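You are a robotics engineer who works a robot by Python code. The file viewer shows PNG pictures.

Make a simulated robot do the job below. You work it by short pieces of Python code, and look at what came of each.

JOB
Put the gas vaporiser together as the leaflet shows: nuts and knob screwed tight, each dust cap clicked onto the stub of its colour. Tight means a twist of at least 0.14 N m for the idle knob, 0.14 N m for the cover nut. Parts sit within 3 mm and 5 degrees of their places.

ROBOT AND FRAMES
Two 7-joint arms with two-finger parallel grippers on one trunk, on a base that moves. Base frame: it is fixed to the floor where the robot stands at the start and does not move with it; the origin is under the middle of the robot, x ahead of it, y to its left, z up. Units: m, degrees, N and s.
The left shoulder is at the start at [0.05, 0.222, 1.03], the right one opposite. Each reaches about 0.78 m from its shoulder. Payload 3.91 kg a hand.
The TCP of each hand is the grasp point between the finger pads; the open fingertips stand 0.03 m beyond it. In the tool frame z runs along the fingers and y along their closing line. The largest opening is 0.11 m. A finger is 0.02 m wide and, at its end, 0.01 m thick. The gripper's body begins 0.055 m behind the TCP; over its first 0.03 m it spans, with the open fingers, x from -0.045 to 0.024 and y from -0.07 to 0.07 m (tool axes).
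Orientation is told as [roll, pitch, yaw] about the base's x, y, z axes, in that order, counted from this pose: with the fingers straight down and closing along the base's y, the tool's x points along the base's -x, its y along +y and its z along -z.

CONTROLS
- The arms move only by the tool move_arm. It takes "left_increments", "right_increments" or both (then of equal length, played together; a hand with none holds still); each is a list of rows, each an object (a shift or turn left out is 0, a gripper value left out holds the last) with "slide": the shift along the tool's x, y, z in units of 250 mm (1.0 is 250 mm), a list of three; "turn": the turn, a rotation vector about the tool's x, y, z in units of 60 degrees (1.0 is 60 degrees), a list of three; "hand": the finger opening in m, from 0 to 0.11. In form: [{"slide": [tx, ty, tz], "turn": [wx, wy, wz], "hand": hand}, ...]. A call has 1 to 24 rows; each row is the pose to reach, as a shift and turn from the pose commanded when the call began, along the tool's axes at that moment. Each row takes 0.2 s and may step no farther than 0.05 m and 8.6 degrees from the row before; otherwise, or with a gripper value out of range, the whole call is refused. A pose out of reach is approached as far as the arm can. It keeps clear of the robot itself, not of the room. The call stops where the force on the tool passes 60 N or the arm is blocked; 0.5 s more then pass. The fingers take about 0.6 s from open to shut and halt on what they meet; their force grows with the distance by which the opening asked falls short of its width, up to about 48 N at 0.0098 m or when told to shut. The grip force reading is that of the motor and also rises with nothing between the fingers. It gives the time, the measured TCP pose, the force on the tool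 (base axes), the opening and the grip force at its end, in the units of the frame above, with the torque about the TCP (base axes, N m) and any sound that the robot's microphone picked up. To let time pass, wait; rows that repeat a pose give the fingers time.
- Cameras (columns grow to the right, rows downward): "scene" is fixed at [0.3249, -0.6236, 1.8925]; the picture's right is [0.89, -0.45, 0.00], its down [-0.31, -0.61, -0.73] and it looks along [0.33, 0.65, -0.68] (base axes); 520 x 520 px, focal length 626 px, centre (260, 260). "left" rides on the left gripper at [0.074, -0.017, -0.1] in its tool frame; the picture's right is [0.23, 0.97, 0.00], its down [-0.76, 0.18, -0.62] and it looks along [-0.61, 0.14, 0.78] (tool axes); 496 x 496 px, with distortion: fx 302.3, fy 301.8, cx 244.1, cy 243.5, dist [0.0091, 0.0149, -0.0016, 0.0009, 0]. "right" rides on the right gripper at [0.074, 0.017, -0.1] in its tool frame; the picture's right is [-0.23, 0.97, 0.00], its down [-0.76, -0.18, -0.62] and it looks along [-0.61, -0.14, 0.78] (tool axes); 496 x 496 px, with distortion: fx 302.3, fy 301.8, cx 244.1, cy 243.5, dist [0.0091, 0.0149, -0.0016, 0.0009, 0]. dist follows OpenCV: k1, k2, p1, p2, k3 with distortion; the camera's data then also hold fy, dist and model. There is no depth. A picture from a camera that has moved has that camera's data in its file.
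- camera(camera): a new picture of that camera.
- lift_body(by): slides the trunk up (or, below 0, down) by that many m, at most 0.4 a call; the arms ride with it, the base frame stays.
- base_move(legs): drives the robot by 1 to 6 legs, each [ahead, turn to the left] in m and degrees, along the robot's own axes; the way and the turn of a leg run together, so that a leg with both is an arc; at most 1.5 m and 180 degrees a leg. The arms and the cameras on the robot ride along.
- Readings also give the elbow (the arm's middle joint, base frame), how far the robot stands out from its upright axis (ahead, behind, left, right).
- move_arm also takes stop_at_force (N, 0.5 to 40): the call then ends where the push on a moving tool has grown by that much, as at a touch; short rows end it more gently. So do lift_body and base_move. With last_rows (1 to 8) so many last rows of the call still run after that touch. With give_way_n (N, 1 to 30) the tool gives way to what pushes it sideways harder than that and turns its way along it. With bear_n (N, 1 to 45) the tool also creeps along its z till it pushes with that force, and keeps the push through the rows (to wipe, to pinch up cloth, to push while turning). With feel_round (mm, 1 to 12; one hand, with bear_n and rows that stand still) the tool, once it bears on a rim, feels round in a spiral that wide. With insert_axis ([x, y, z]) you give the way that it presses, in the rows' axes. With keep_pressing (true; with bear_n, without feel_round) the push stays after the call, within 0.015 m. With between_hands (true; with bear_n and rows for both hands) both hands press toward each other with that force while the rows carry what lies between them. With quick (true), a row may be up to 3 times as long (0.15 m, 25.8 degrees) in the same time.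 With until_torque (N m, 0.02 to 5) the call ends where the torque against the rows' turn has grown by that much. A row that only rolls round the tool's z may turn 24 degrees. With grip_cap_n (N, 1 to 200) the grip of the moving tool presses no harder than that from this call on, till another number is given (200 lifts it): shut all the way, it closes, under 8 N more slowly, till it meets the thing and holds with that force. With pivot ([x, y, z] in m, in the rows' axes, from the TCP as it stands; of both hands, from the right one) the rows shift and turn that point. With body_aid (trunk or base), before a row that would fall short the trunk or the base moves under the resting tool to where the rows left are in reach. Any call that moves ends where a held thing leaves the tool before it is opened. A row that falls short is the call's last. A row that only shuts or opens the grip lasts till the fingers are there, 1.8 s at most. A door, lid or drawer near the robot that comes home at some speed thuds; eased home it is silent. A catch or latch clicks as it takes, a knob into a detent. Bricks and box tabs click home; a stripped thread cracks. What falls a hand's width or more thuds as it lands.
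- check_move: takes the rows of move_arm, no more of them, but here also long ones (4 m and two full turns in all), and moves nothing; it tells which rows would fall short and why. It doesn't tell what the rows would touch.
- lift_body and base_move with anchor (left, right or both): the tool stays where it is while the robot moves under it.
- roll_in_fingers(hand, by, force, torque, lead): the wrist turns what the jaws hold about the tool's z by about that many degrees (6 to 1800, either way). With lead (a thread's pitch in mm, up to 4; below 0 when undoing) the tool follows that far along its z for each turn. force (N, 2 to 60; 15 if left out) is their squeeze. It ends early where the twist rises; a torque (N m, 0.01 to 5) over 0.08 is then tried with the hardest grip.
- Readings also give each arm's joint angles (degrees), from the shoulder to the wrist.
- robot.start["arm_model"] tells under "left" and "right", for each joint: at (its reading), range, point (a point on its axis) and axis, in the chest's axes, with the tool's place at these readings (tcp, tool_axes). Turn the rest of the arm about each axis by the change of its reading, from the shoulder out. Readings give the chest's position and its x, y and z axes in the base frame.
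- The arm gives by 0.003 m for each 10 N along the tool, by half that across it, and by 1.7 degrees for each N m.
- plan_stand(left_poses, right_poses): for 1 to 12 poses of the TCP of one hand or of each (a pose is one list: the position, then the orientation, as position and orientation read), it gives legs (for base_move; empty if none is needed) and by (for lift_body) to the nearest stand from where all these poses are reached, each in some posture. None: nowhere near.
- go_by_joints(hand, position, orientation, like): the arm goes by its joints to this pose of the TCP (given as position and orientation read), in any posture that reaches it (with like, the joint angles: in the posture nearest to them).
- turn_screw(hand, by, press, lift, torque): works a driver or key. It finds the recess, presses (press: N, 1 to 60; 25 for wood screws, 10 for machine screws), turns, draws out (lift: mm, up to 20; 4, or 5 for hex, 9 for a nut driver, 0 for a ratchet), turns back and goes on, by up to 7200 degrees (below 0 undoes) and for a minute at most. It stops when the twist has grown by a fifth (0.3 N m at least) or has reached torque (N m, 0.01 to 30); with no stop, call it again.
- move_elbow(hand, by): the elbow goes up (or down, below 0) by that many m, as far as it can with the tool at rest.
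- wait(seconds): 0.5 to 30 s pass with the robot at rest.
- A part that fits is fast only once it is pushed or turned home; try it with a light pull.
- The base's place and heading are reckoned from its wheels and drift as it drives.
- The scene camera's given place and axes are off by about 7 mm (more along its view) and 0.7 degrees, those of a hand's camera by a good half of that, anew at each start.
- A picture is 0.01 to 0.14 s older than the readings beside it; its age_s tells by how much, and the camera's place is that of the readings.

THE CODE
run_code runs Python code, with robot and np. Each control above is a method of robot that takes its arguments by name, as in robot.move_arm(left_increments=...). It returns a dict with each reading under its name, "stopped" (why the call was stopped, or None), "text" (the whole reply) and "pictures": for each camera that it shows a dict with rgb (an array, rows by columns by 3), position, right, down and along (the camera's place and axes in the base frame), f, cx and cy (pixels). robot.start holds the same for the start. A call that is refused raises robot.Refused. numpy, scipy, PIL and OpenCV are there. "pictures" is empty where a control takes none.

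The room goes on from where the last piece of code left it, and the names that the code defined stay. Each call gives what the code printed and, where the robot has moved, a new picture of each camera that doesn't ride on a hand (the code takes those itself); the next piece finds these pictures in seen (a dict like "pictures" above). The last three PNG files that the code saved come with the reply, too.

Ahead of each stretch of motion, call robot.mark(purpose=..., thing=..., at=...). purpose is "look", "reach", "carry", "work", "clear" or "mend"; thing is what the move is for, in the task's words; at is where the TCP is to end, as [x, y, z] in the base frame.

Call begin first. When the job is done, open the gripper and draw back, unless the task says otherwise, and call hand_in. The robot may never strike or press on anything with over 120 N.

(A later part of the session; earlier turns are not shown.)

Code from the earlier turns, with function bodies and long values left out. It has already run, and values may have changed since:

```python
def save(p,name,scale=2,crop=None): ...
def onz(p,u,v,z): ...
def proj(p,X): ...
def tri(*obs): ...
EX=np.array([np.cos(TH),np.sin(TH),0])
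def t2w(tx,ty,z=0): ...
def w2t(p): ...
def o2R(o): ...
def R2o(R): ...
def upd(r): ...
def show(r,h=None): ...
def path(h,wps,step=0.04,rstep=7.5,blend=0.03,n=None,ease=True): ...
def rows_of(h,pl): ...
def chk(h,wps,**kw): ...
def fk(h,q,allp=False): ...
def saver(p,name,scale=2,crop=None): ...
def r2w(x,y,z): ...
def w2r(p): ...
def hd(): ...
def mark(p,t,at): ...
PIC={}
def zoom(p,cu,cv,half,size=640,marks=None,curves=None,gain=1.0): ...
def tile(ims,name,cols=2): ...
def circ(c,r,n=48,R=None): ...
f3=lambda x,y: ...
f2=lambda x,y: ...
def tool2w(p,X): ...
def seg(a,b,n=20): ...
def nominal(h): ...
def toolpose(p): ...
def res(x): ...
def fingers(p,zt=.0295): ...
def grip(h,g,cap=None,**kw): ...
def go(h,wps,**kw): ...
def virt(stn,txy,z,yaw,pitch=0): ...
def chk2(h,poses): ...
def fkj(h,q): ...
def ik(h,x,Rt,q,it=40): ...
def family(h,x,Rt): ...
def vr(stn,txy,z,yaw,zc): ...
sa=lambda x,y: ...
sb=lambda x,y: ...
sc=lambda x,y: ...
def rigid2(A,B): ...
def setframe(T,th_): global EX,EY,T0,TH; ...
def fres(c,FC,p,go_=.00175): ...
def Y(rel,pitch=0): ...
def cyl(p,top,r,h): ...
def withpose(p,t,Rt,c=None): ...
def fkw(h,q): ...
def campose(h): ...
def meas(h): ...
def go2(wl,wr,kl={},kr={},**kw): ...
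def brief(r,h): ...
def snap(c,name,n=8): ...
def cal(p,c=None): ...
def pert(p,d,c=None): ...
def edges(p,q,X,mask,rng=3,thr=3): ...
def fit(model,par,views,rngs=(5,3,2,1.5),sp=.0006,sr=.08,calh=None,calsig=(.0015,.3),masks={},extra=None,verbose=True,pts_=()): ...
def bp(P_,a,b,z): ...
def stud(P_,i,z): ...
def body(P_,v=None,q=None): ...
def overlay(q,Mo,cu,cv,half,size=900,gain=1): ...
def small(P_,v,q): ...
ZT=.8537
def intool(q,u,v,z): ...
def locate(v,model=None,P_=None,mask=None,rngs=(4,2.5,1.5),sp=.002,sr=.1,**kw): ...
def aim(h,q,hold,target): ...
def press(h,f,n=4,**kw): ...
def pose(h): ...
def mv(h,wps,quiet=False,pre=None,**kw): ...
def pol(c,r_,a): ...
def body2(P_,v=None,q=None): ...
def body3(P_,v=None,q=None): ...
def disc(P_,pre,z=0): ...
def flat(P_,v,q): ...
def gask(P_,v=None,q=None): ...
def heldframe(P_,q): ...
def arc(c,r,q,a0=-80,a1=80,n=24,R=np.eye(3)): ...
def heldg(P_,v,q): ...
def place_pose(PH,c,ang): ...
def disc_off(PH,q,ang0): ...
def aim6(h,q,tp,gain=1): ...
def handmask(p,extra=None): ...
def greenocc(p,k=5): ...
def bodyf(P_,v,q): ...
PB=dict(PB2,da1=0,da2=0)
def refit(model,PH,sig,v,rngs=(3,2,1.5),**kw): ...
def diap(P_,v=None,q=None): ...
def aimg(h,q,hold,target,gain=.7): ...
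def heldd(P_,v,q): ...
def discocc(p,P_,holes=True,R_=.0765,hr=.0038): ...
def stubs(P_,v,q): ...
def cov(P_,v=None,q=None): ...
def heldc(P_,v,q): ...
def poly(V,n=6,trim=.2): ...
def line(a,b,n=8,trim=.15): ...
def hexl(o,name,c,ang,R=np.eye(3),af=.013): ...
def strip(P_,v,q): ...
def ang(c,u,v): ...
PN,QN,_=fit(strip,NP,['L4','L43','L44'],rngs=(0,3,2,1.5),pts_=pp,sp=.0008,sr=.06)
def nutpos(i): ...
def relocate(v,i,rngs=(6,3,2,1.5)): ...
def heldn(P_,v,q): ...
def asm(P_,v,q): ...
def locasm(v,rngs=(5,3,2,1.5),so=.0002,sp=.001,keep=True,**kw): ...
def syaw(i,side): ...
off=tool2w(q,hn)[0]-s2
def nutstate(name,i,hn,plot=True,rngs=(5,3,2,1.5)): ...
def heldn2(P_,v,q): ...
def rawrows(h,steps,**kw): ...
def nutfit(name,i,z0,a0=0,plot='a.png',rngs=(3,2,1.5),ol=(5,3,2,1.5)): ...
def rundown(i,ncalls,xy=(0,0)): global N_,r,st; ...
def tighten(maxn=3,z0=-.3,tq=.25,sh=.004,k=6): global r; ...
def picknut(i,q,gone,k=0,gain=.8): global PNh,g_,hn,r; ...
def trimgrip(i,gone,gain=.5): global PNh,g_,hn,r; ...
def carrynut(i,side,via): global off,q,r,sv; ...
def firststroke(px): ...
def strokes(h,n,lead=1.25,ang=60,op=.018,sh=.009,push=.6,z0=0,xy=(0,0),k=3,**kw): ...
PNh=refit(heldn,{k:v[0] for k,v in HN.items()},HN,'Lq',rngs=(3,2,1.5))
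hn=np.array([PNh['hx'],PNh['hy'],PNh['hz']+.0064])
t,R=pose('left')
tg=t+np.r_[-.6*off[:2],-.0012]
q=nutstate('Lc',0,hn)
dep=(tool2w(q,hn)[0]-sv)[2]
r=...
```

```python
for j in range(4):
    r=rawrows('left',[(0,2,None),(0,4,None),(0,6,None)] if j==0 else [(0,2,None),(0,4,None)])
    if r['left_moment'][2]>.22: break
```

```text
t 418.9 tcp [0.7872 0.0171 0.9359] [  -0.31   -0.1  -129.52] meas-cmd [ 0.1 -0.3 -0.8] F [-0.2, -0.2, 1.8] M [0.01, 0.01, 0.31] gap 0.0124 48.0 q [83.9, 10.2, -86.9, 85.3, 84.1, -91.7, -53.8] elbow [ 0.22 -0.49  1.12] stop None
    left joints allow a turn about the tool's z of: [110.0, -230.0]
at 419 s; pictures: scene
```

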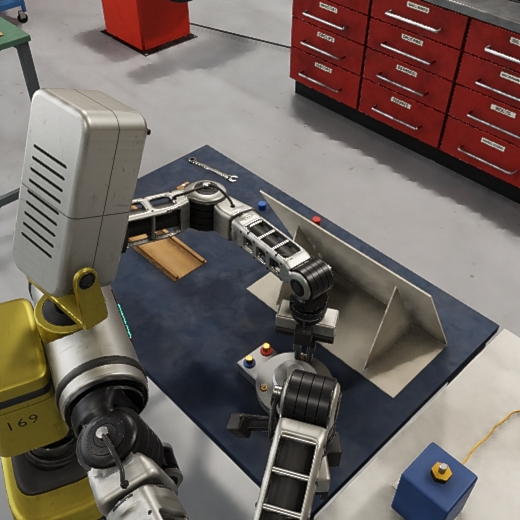

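```python
t,R=pose('left');mark('clear','cover nut',t+[0,0,.04])
r=go('left',[(t+[0,0,.04],)],pre=[([0,0,0],.02)],step=.02)
p=snap('left','L59');p['nost']=[];q=locasm('L59',so=.0002)
o={};hexl(o,'t',stud(PB,0,.010+.0064),-126);hexl(o,'b',stud(PB,0,.010),-126);o['s']=circ(sv,.003)
ims=[overlay(q,o,*proj(q,sv)[0],22,600,1.3)]
kn=np.array([PN['kx'],PN['ky'],PN['bz']+PN['kh']]);Rk=o2R([0,0,-50]);mark('reach','idle knob',kn+[0,0,.0195])
t,R=pose('left');b=np.array([-.001,.001,0])
r=go('left',[(t2w(.195,-.74,1.005),None,.045),(t2w(.18,-.6,1.005),o2R([0,0,-100])),(t2w(.25,-.38,1.0),o2R([0,0,-75])),(kn+b+[0,0,.085],Rk),(kn+b+[0,0,.045],)],blend=.02)
p=snap('left','L60');p['gone']=[1,2,3]
def knobloc(v):
    par={k:(x,0) for k,x in PN.items()};par.update(kx=(PN['kx'],.001),ky=(PN['ky'],.001),kr=(PN['kr'],.0003))
    P_,Q,_=fit(strip,par,[v],rngs=(7,4,2,1.5),sp=.001,sr=.06);PN.update(P_);q=Q[v];kn=np.array([PN['kx'],PN['ky'],PN['bz']+PN['kh']]);g=q['R'].T@(kn-q['tcp'])*1000;print('knob in tool',g);return q,kn,g
q,kn,g_=knobloc('L60')
ims+=[overlay(q,strip(PN,'L60',q),250,170,130,600),overlay(q,dict(a=circ(kn,.0135),b=circ(kn-[0,0,.0137],.0135)),250,180,45,600,1.6)];tile(ims,'a.png')
```

```text
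t 420.6 tcp [0.7881 0.0168 0.9758] [  -0.24   -0.09 -130.1 ] meas-cmd [ 0.9 -0.6 -1. ] F [-0.1, 0.1, 0.4] M [-0.01, -0.02, 0.01] gap 0.0201 0.1 q [87.3, 9.9, -83.8, 85.3, 87.1, -95.7, -54.1] elbow [ 0.21 -0.49  1.14] stop None
    left joints allow a turn about the tool's z of: [110.0, -230.0]
n 188 median|e| 0.133
ox=-0.0007±0.0001; oy=0.0004±0.0001; oz=0.0101±0.0001
  L59 [-0.3  -0.64  0.14] [0.02 0.02 0.08]
t 425.3 tcp [0.7785 0.6763 0.9295] [ -0.04  -0.07 -49.84] meas-cmd [-6.  -1.6 -0.8] F [-0.7, 0.1, 0.1] M [-0.02, 0.03, -0.02] gap 0.0454 0.0 q [79.5, 69.3, -79.4, 42.7, 87.0, -87.8, -75.8] elbow [ 0.14 -0.2   1.13] stop None
    left joints allow a turn about the tool's z of: [90.0, -240.0]
n 84 median|e| 0.102
kx=0.7856±0.0002; ky=0.6770±0.0002; kr=0.0133±0.0002
  L60 [ 0.19 -0.75  0.63] [-0.01 -0.    0.01]
knob in tool [-3.3168  6.3035 44.8018]
at 425 s; pictures: scene, a.png
```

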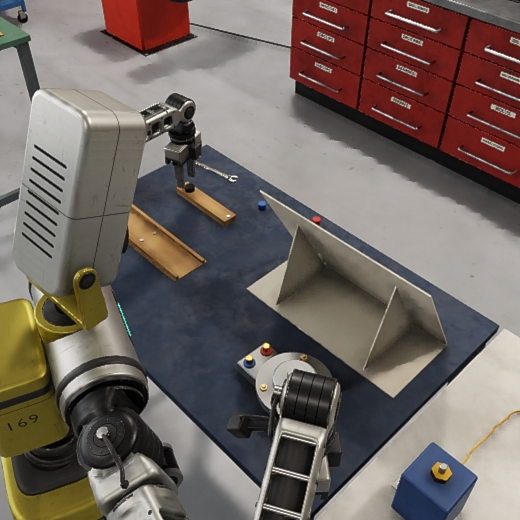

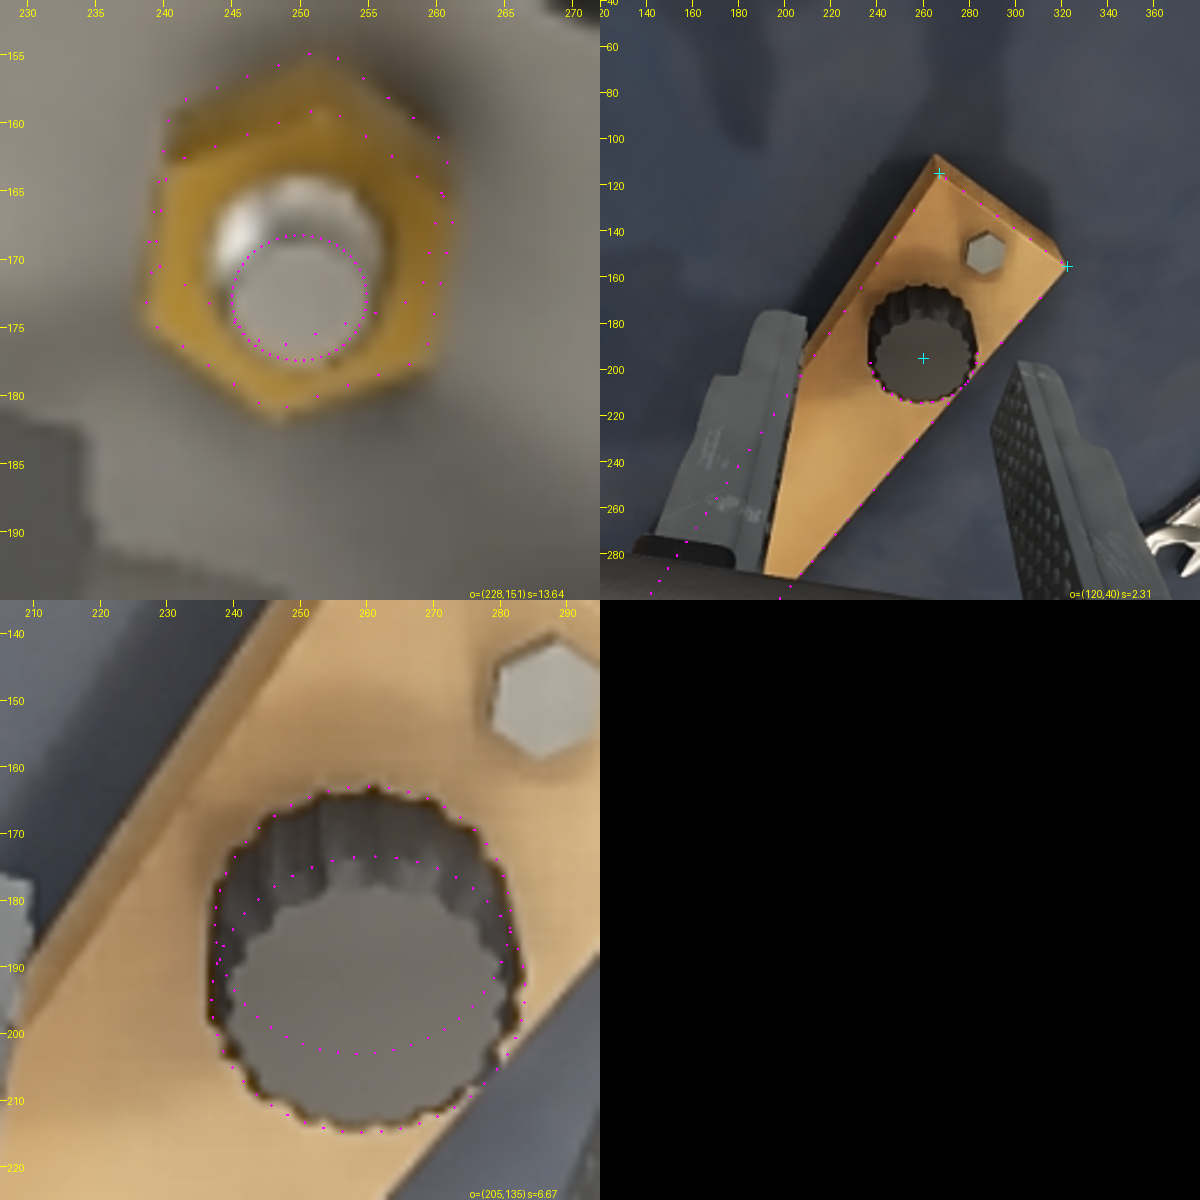

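```python
tg=aimg('left',q,[-.0002,-.0001,.0188],kn,.8)
r=go('left',[(tg+[0,0,.016],None,.04),(tg,None,.036)],step=.006,blend=0,stop_at_force=3)
p=snap('left','L61');p['gone']=[1,2,3];q,kn,g_=knobloc('L61')
overlay(q,dict(a=circ(kn,.0135),b=circ(kn-[0,0,.0137],.0135)),250,200,50,600,1.6).save('a.png')
```

```text
t 427.0 tcp [0.7862 0.6793 0.9035] [ -0.01  -0.04 -49.73] meas-cmd [-3.8 -0.  -0.8] F [0.5, -0.3, 0.8] M [0.0, -0.02, 0.0] gap 0.0362 0.1 q [76.3, 65.5, -79.0, 36.2, 87.9, -84.6, -78.6] elbow [ 0.15 -0.22  1.12] stop None
    left joints allow a turn about the tool's z of: [90.0, -250.0]
n 68 median|e| 0.128
kx=0.7854±0.0002; ky=0.6766±0.0002; kr=0.0132±0.0002
  L61 [-0.41 -0.76  0.54] [-0.   -0.    0.01]
knob in tool [-1.1887 -1.4975 18.7019]
at 427 s; pictures: scene, a.png
```

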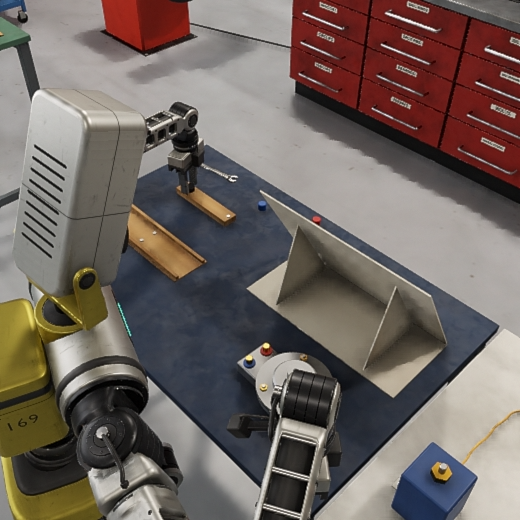

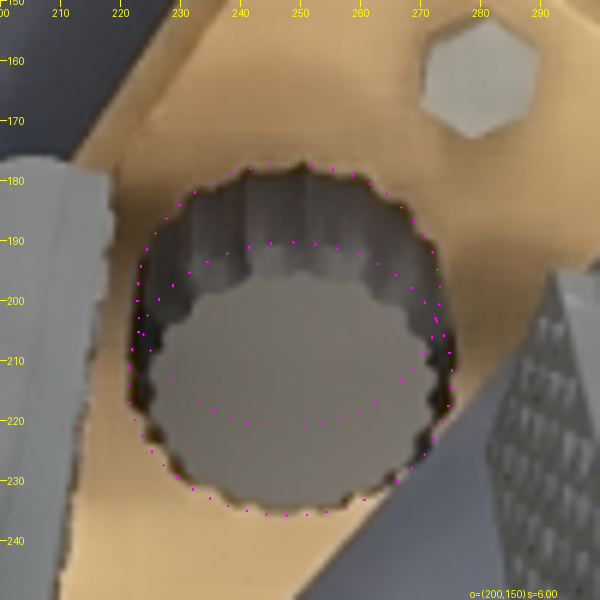

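```python
r=rawrows('left',[(0,0,.032,(-.4,-.8)),(0,0,.019,(-.4,-.8))])
def heldk(P_,v,q):
    c,Rg=heldframe(P_,q);n=Rg[:,2]
    return {'c':c,'sh':arc(c,P_['r'],q,130,230,20,Rg),'bot':arc(c-n*.0137,P_['r'],q,-50,50,20,Rg),'top':arc(c+n*P_['tz'],P_['tr'],q,-60,60,20,Rg)}
L61=PIC['L61'];L61['gam']=.6
HK=dict(hx=(g_[0]/1000,.0003),hy=(g_[1]/1000,.0003),hz=(g_[2]/1000,0),ta=(0,0),tb=(0,0),ha=(0,0),r=(.0133,.0005),tz=(.002,0),tr=(.0118,.001))
PKn=refit(heldk,{k:v[0] for k,v in HK.items()},HK,'L61')
p=snap('left','L62');p['gam']=.6;HK2=dict(HK,hx=(0,.002),hy=(0,.001),r=(0,0),tr=(0,0))
PKn=refit(heldk,dict(PKn,hy=0),HK2,'L62')
ims=[overlay(p,heldk(PKn,0,p),250,200,50,600,1.6)]
t,R=pose('left');bo=asm(PB,'L59',q)['bossc'];mark('carry','idle knob',bo+[0,0,.04])
r=go('left',[(t+[0,0,.03],)],step=.008,stop_at_force=12)
p=snap('left','L63');p['gam']=.6;PKn=refit(heldk,PKn,HK2,'L63');ims.append(overlay(p,heldk(PKn,0,p),250,190,50,600,1.6));tile(ims,'a.png')
S3=snap('scene','S3');zoom(S3,190,175,30,600,1.3).save('b.png')
```

```text
t 427.8 tcp [0.7865 0.6778 0.9029] [  0.03  -0.11 -49.82] meas-cmd [-3.2 -0.7 -1.5] F [1.2, 0.4, -0.1] M [0.0, -0.04, -0.02] gap 0.026 32.6 q [76.2, 65.8, -78.9, 37.1, 87.9, -84.6, -78.2] elbow [ 0.15 -0.22  1.12] stop None
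    left joints allow a turn about the tool's z of: [90.0, -250.0]
n 114 median|e| 0.313
hx=-0.0012±0.0001; hy=-0.0013±0.0001; r=0.0133±0.0001; tr=0.0118±0.0001
  L61 [ 0.  0. -0.] [-0. -0. -0.]
n 108 median|e| 0.375
hx=-0.0003±0.0001; hy=-0.0003±0.0001
  L62 [ 0. -0.  0.] [ 0. -0.  0.]
t 429.6 tcp [0.7863 0.6778 0.9339] [  0.05  -0.07 -49.81] meas-cmd [-3.4 -0.6 -0.4] F [-0.2, -0.7, 0.7] M [0.01, 0.0, 0.02] gap 0.0257 32.1 q [80.1, 67.1, -78.1, 39.2, 85.5, -88.7, -77.2] elbow [ 0.15 -0.21  1.13] stop None
    left joints allow a turn about the tool's z of: [90.0, -250.0]
n 104 median|e| 0.518
hx=-0.0001±0.0001; hy=-0.0002±0.0001
  L63 [ 0. -0. -0.] [-0. -0. -0.]
Traceback (most recent call last):
  File "code108", line 15, in <module>
    S3=snap('scene','S3');zoom(S3,190,175,30,600,1.3).save('b.png')
                          ~~~~^^^^^^^^^^^^^^^^^^^^^^^
  File "code15", line 16, in zoom
    for u,v in marks:
               ^^^^^
TypeError: 'float' object is not iterable
at 430 s; pictures: scene, a.png
```

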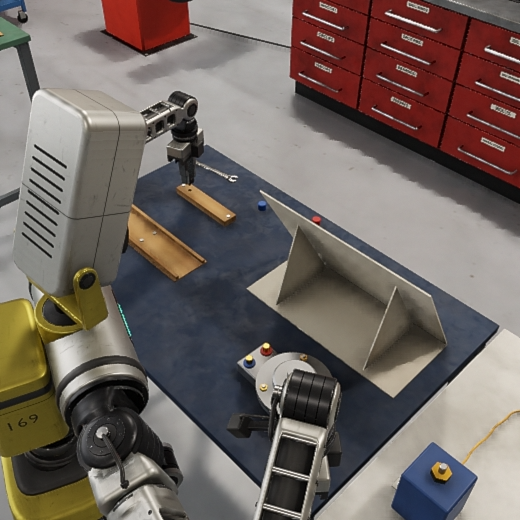

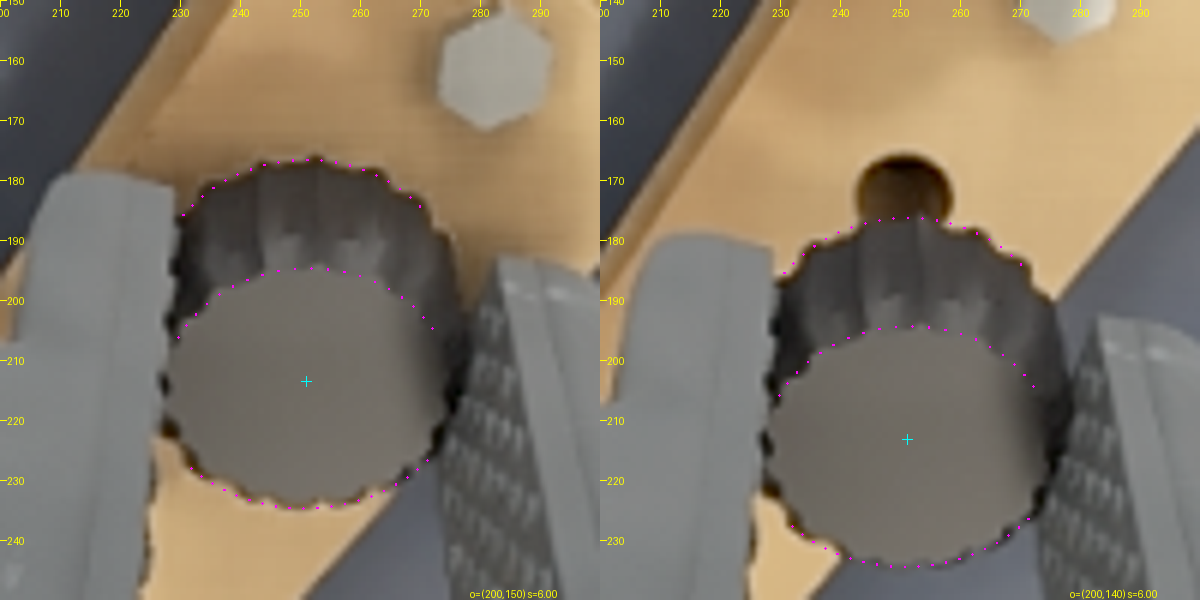

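```python
hk=np.array([-.0002,-.0002,.0324]);Rb=o2R([0,0,45]);tg=bo+[0,0,.04]-Rb@hk
t,R=pose('left');W=[(t+[0,0,.05],),(t2w(.25,-.38,1.025),o2R([0,0,-20])),(t2w(.16,-.6,1.03),o2R([0,0,20])),([tg[0],tg[1],1.035],Rb),(tg,)]
chk('left',W);r=go('left',W,blend=.02)
km=[[[224,172],[281,172],[281,238],[224,238]]]
p=snap('left','L64');p['nost']=[];q=locasm('L64',rngs=(8,5,3,2,1.5),so=.0001,sp=.002,mask=km);bo=asm(PB,'L64',q)['bossc'];print('off',(tool2w(q,hk)[0]-bo)*1000)
S4=snap('scene','S4');R17=snap('right','R17')
tile([overlay(q,asm(PB,'L64',q),270,160,170,600),overlay(q,dict(heldk(PKn,0,q),h=circ(bo,.0055)),250,190,50,600,1.3),zoom(S4,295,355,40,600),zoom(R17,330,170,170,600)],'a.png')
```

```text
rows 22
every row is in reach
t 434.5 tcp [ 0.7431 -0.0298  1.0152] [-0.05 -0.04 45.16] meas-cmd [-1.7 -1.6 -1.6] F [0.4, 0.2, -0.1] M [-0.02, 0.01, 0.03] gap 0.0257 31.9 q [94.9, 3.1, -85.6, 87.4, 94.6, -94.9, 130.7] elbow [ 0.2  -0.53  1.18] stop None
    left joints allow a turn about the tool's z of: [300.0, -40.0]
n 226 median|e| 0.107
ox=-0.0007±0.0001; oy=0.0004±0.0001; oz=0.0101±0.0000
  L64 [-0.07 -0.24 -0.17] [ 0.01 -0.02  0.09]
off [-1.7447 -1.8201 38.287 ]
at 434 s; pictures: scene, a.png
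```

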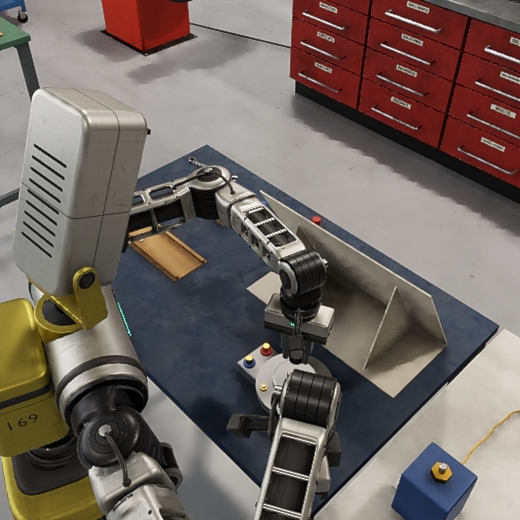

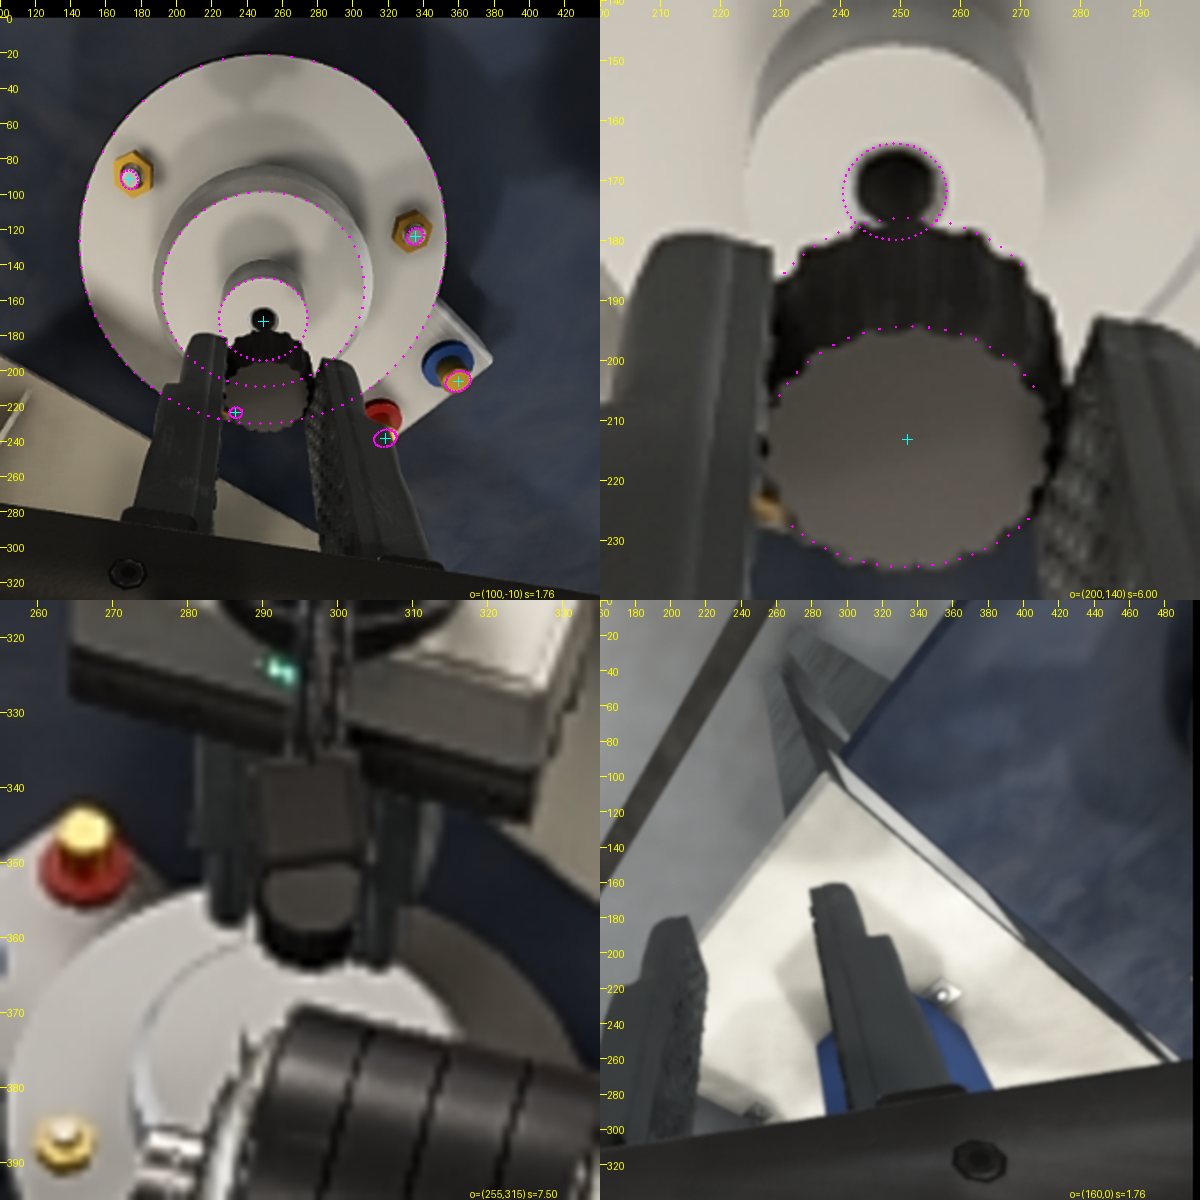

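```python
tg=aimg('left',q,hk,bo+[0,0,.0195],.55)
r=go('left',[(tg+[0,0,.008],),(tg,)],step=.01,blend=.003)
def knobstate(name):
    global q,off,PKn
    p=snap('left',name);p['nost']=[];q=locasm(name,so=.00002,mask=km,verbose=False);off=tool2w(q,hk)[0]-bo;print('head bottom - boss top',off*1000,'boss in tool',q['R'].T@(bo-q['tcp'])*1000)
    overlay(q,dict(heldk(PKn,0,q),h=circ(bo,.016)),250,200,50,600,1.5).save('a.png')
knobstate('L65')
if np.linalg.norm(off[:2])<.0016:
    t,R=pose('left');tg=t+np.r_[-.65*off[:2],-.002]
    r=go('left',[(tg,),(tg-[0,0,.02],)],step=.0016,blend=0,stop_at_force=5)
    knobstate('L66')
```

```text
t 435.3 tcp [ 0.7457 -0.0279  0.9961] [-0.02 -0.04 45.19] meas-cmd [-0.1 -0.7 -1.8] F [1.0, 0.2, 0.1] M [-0.02, 0.01, -0.01] gap 0.0257 31.7 q [93.0, 3.6, -86.9, 87.7, 92.8, -93.4, 130.3] elbow [ 0.21 -0.52  1.17] stop None
    left joints allow a turn about the tool's z of: [300.0, -40.0]
head bottom - boss top [ 0.87    0.4121 19.9906] boss in tool [ 0.7227  0.1273 52.3898]
t 437.6 tcp [ 0.7452 -0.0282  0.9895] [ 0.01  0.13 45.14]  F [-1.7, -0.7, 1.4] M [-0.08, 0.09, 0.01] gap 0.0257 31.9 q [92.2, 3.6, -87.3, 87.7, 92.2, -92.8, 130.2] elbow [ 0.21 -0.53  1.16] stop stopped in row 9 (left hand): the force on the tool changed by as much as was asked; the commanded pose now lies on the row's line, as far along as the tool got
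    left joints allow a turn about the tool's z of: [300.0, -40.0]
    stopped in row 9 (left hand): the force on the tool changed by as much as was asked; the commanded pose now lies on the row's line, as far along as the tool got
head bottom - boss top [ 0.6854  0.0765 12.6347] boss in tool [ 0.3119  0.2257 45.036 ]
at 438 s; pictures: scene, a.png
```

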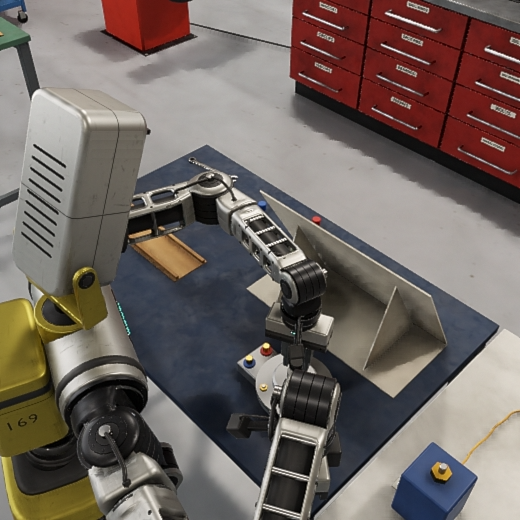

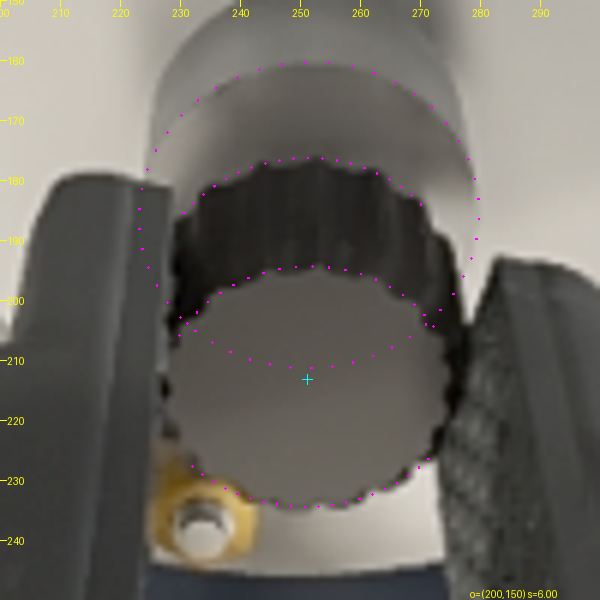

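```python
t,R=pose('left');d=np.array([-.0008,-.00015,0])
r=go('left',[(t+d-[0,0,.013],)],pre=[(d,None),(d-[0,0,.0003],None)],step=.0013,blend=0,stop_at_force=6)
knobstate('L67')
```

```text
t 440.3 tcp [ 0.7444 -0.0284  0.9823] [ 0.01  0.11 45.11]  F [-0.4, -1.1, -0.6] M [0.02, 0.02, -0.02] gap 0.0259 28.5 q [91.4, 3.6, -87.8, 88.1, 91.4, -92.3, 130.5] elbow [ 0.21 -0.52  1.16] stop stopped in row 11 (left hand): the force on the tool changed by as much as was asked; the commanded pose now lies on the row's line, as far along as the tool got
    left joints allow a turn about the tool's z of: [300.0, -40.0]
    stopped in row 11 (left hand): the force on the tool changed by as much as was asked; the commanded pose now lies on the row's line, as far along as the tool got
head bottom - boss top [-0.1558 -0.4133  5.8044] boss in tool [-0.6118 -0.0176 38.2037]
at 440 s; pictures: scene, a.png
```

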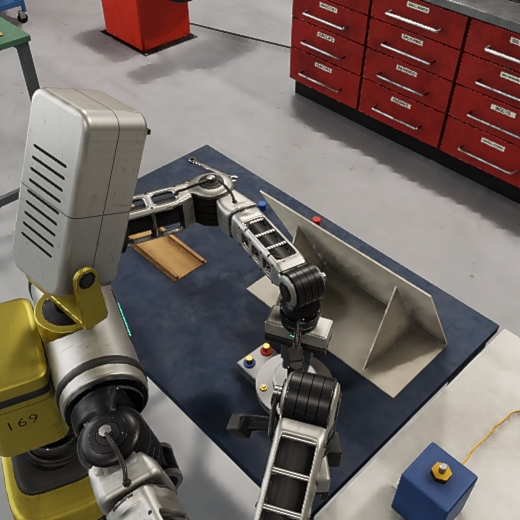

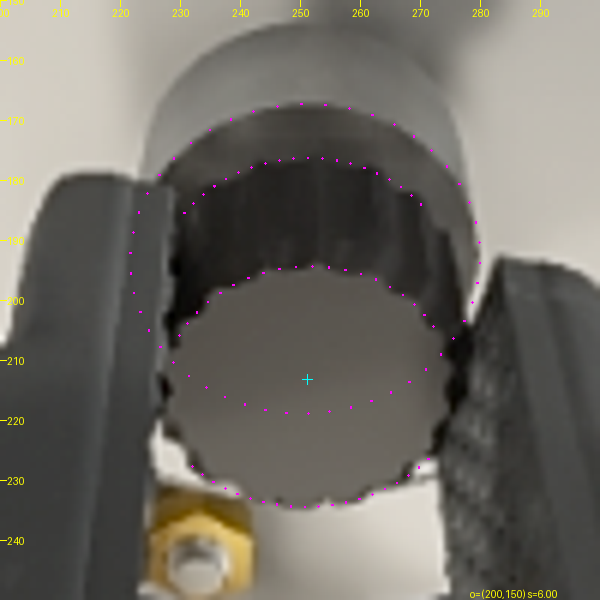

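```python
mark('work','idle knob',pose('left')[0]-[0,0,.005])
S=[(.8,0,None),(.85,10,None),(.9,28,None)]+[(.9+(a-28)*1.25/360,a,None) for a in np.linspace(50,270,11)]
r=rawrows('left',S,until_torque=.15)
def knobz(name):
    global q,kz,bz_
    p=snap('left',name);p['nost']=[];p['gam']=.6;q=locasm(name,so=.00002,mask=km,verbose=False);b=q['R'].T@(bo-q['tcp']);bz_=b[2]*1000
    P_=refit(heldk,dict(PKn,hx=b[0],hy=b[1]),dict(HK2,hx=(0,.0001),hy=(0,.0003),hz=(0,.002)),name,verbose=False);kz=P_['hz']*1000
    print('boss in tool',(b*1000).round(2),'knob shoulder z %.2f'%kz,'gap under head %.2f'%(bz_-kz-13.7))
    overlay(q,dict(heldk(P_,0,q),h=circ(bo,.016)),250,200,50,600,1.5).save('a.png')
knobz('L68')
```

```text
t 443.6 tcp [ 0.7456 -0.028   0.9812] [ -0.17   0.07 135.03] meas-cmd [1.2 0.4 0.7] F [1.4, 1.2, -1.2] M [-0.01, 0.02, 0.02] gap 0.0259 28.7 q [90.1, 3.3, -86.7, 87.8, 89.8, -93.5, -139.7] elbow [ 0.2  -0.53  1.15] stop None
    left joints allow a turn about the tool's z of: [30.0, -310.0]
boss in tool [-0.54 -0.04 37.22] knob shoulder z 19.32 gap under head 4.20
at 444 s; pictures: scene, a.png
```

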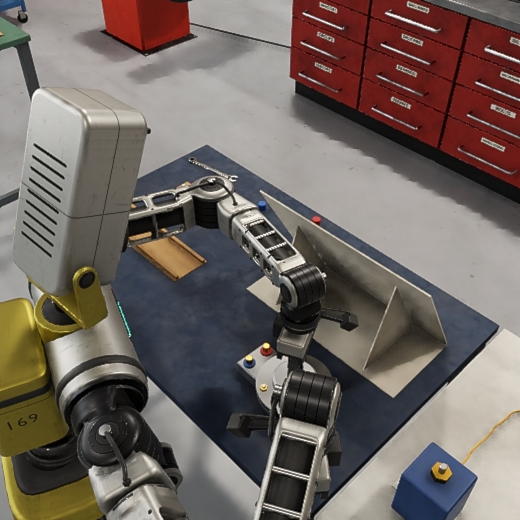

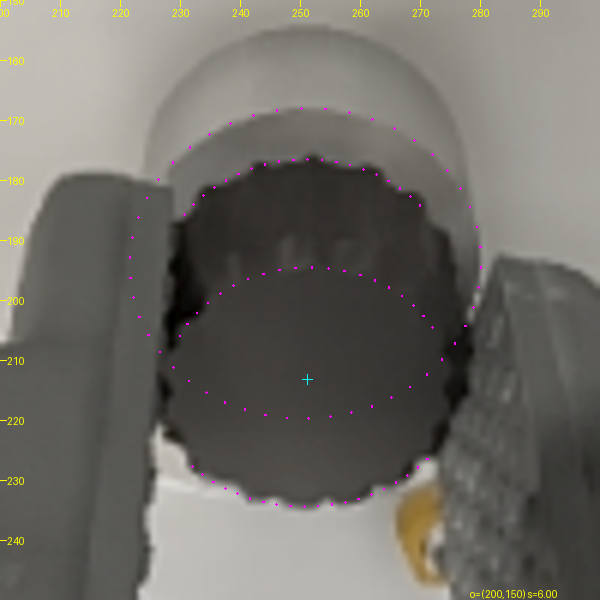

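```python
for j in range(4):
    r=strokes('left',1,ang=253,op=.034,sh=.019,push=.3,k=11,until_torque=.16)
    knobz('L69')
    if r['stopped'] or abs(r['left_moment'][2])>.1: break
```

```text
t 449.6 tcp [ 0.7451 -0.028   0.9793] [ -0.04   0.05 135.16] meas-cmd [ 0.7  0.3 -0.3] F [0.0, 3.0, -0.1] M [-0.08, -0.02, 0.0] gap 0.0267 35.7 q [89.8, 3.6, -86.7, 88.1, 89.6, -93.3, -139.5] elbow [ 0.21 -0.52  1.15] stop None
    left joints allow a turn about the tool's z of: [30.0, -310.0]
boss in tool [ 0.48 -0.14 34.57] knob shoulder z 18.30 gap under head 2.57
t 455.7 tcp [ 0.7445 -0.0276  0.9794] [  0.21  -0.08 135.2 ] meas-cmd [0.2 0.7 0.6] F [-2.3, 1.4, 1.3] M [-0.07, 0.0, 0.03] gap 0.026 30.5 q [89.5, 3.7, -86.5, 88.0, 89.7, -93.4, -139.7] elbow [ 0.21 -0.52  1.15] stop None
    left joints allow a turn about the tool's z of: [30.0, -310.0]
boss in tool [ 1.12 -0.19 34.76] knob shoulder z 19.12 gap under head 1.95
t 461.8 tcp [ 0.7447 -0.0274  0.9786] [  0.22  -0.15 135.11] meas-cmd [0.4 1.  0.7] F [-3.6, 5.1, 3.4] M [-0.09, 0.05, 0.03] gap 0.0264 35.6 q [89.6, 3.5, -86.8, 87.7, 89.8, -93.2, -139.9] elbow [ 0.21 -0.52  1.15] stop None
    left joints allow a turn about the tool's z of: [30.0, -310.0]
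boss in tool [ 1.12 -0.24 34.25] knob shoulder z 18.99 gap under head 1.56
t 468.5 tcp [ 0.7449 -0.0275  0.9783] [ -0.08  -0.29 135.  ] meas-cmd [0.5 0.8 1.3] F [-2.4, 2.1, 2.2] M [0.02, 0.02, 0.02] gap 0.026 31.5 q [89.5, 3.4, -86.9, 87.7, 89.5, -93.4, -139.9] elbow [ 0.21 -0.53  1.15] stop None
    left joints allow a turn about the tool's z of: [30.0, -310.0]
boss in tool [ 0.75 -0.12 33.1 ] knob shoulder z 18.92 gap under head 0.48
at 468 s; pictures: scene, a.png
```

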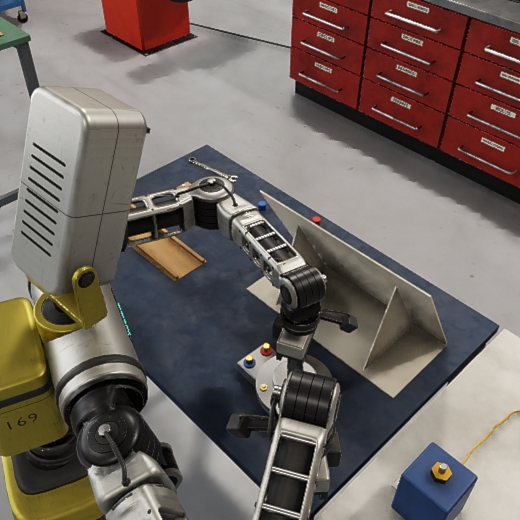

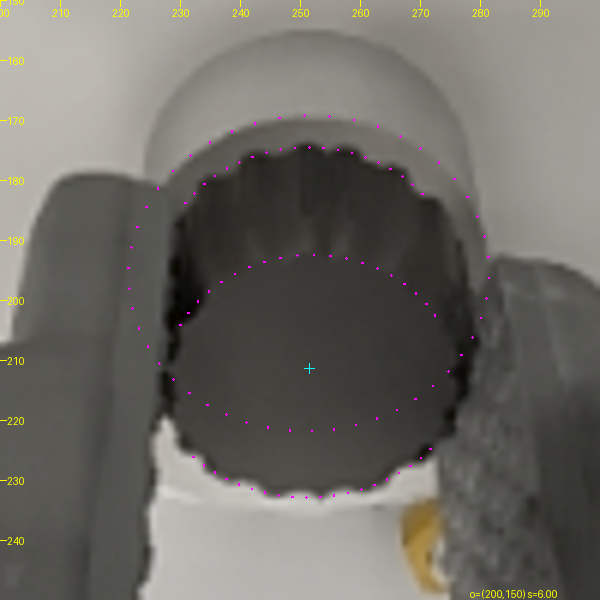

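```python
xy=np.array([.4,0])
S=[(0,0,.034)]+[(-.05*i,-23.5*i,None,xy*i/10) for i in range(1,11)]+[(-.5,-235,0.0,xy)]
r=rawrows('left',S)
A=np.r_[22,44,66,88,110,128,np.arange(140,245,8)]
r=rawrows('left',[(.2+min(a,180)*1.25/360,a,None) for a in A],until_torque=.22)
knobz('L70')
```

```text
t 471.6 tcp [ 0.7468 -0.0269  0.978 ] [ 0.09 -0.02 10.39] meas-cmd [2.2 1.7 0.5] F [-0.2, 1.0, 0.2] M [-0.01, 0.01, 0.02] gap 0.0254 48.0 q [88.5, 3.5, -85.7, 87.8, 88.3, -94.2, 95.4] elbow [ 0.21 -0.52  1.15] stop None
    left joints allow a turn about the tool's z of: [260.0, -80.0]
t 474.1 tcp [ 0.7453 -0.0278  0.9774] [   0.     -0.07 -143.89]  F [0.6, -0.5, 1.0] M [-0.03, -0.02, -0.19] gap 0.026 48.3 q [88.6, 3.6, -86.1, 88.2, 88.5, -93.7, -58.6] elbow [ 0.21 -0.52  1.15] stop stopped in row 10 (left hand): the torque grew by the amount asked; the commanded pose is now the measured one
    left joints allow a turn about the tool's z of: [110.0, -230.0]
    stopped in row 10 (left hand): the torque grew by the amount asked; the commanded pose is now the measured one
boss in tool [ 1.08 -0.13 33.07] knob shoulder z 19.92 gap under head -0.56
at 474 s; pictures: scene, a.png
```

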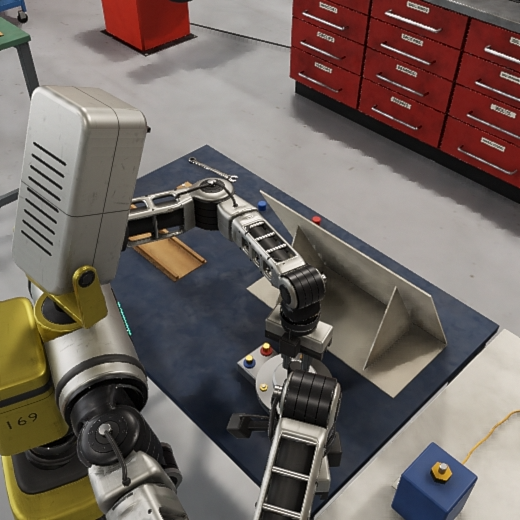

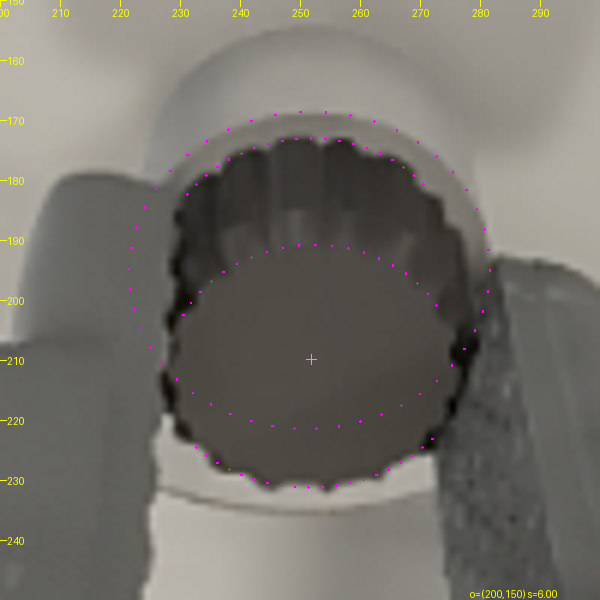

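```python
for j in range(6):
    r=rawrows('left',[(0,2,None),(0,4,None),(0,5.5,None)] if j==0 else [(0,2,None),(0,4,None)])
    if r['left_moment'][2]>.22: break
```

```text
t 475.1 tcp [ 0.7448 -0.0276  0.9778] [   0.03   -0.2  -147.93] meas-cmd [-0.5  0.2  0.4] F [-1.4, -2.3, 2.0] M [-0.02, 0.15, 0.54] gap 0.0254 48.0 q [88.5, 3.6, -86.0, 88.1, 88.5, -93.8, -62.7] elbow [ 0.21 -0.52  1.15] stop None
    left joints allow a turn about the tool's z of: [100.0, -240.0]
at 475 s; pictures: scene
```

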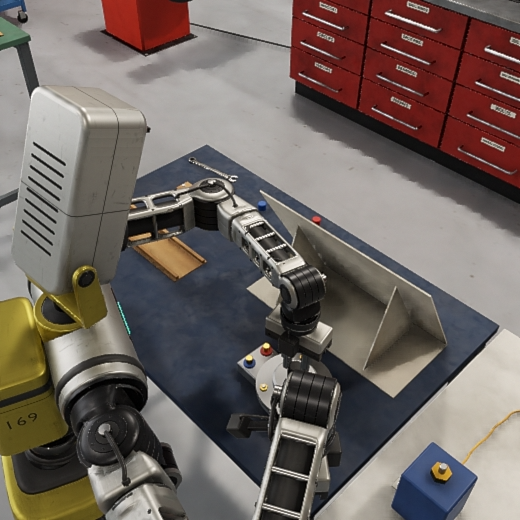

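```python
t,R=pose('left');mark('clear','idle knob',t+[0,0,.04])
r=go('left',[(t+[0,0,.04],)],pre=[([0,0,0],.04)],step=.02)
p=snap('left','L71');p['nost']=[];save(p,'b.png',2,(0,0,496,340))
cb,e=tri((QN['L4'],349.3,269.3),(QN['L44'],274.5,273.5));print(cb,e,w2t(cb))
cr=onz(QN['L4'],283,293,cb[2]);print(cr,w2t(cr))
Rc=Y(-10,-16);hc=np.array([0,0,.024]);gpb=np.array([cb[0],cb[1],ZT+.0135]);tg=gpb-Rc@hc
W=[(t2w(.16,-.62,1.025),o2R([0,0,-95])),(t2w(.25,-.38,1.02),o2R([0,-5,-40])),(tg+[0,0,.085]-.03*EX,Rc),(tg+[0,0,.05],)]
chk('left',W+[(tg,)])
```

```text
t 476.7 tcp [ 0.7453 -0.0275  1.0183] [   0.13   -0.23 -149.  ] meas-cmd [0.  0.3 0.9] F [-0.3, 0.8, 0.4] M [0.02, 0.02, 0.01] gap 0.0397 0.1 q [92.0, 3.4, -82.3, 87.3, 91.8, -97.7, -64.0] elbow [ 0.21 -0.53  1.17] stop None
    left joints allow a turn about the tool's z of: [100.0, -270.0]
[0.939  0.5425 0.8724] [0.0003660549163793984, 0.00036605491637935954] [ 0.5266 -0.3346  0.8724]
[1.0391 0.4263 0.8724] [ 0.5817 -0.4777  0.8724]
rows 25
every row is in reach
at 477 s; pictures: scene, b.png
```

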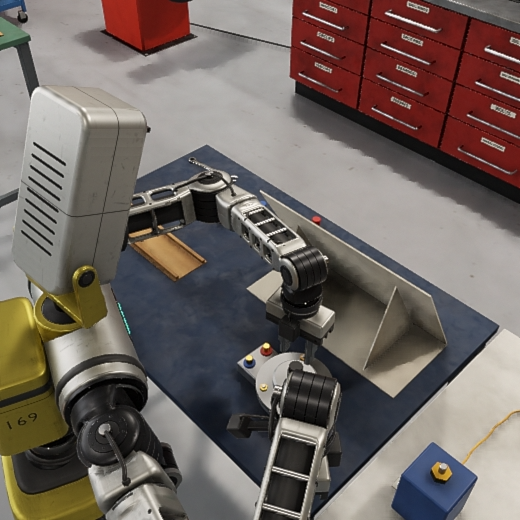

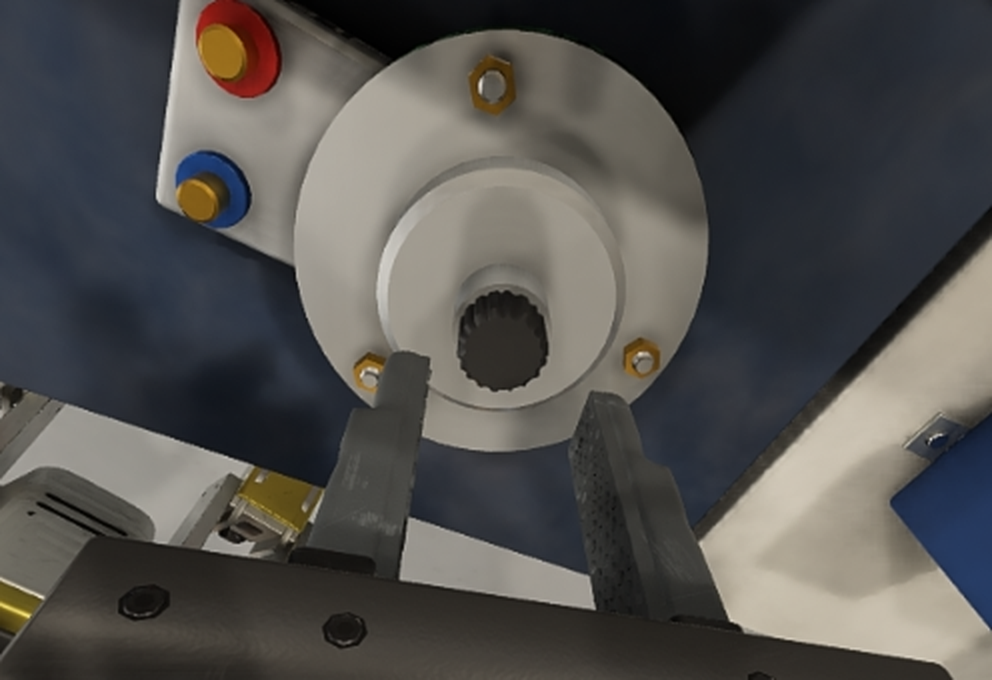

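```python
mark('reach','blue dust cap',tg)
r=go('left',W,blend=.02,rstep=8,step=.042)
p=snap('left','L72');save(p,'b.png',2,(0,0,496,340))
u,v=proj(p,cb)[0];zoom(p,u,v-8,35,700,curves=cyl(p,cb,.0105,.02),gain=1.3).save('a.png')
```

```text
t 481.8 tcp [0.9256 0.5421 0.9391] [ -0.16 -15.95  10.13] meas-cmd [-6.9  0.8 -1.1] F [0.4, -0.3, 0.5] M [0.01, -0.03, 0.0] gap 0.0397 0.1 q [80.9, 56.0, -80.1, 51.9, 82.8, -72.9, 6.8] elbow [ 0.18 -0.26  1.13] stop None
    left joints allow a turn about the tool's z of: [180.0, -160.0]
at 482 s; pictures: scene, b.png, a.png
```

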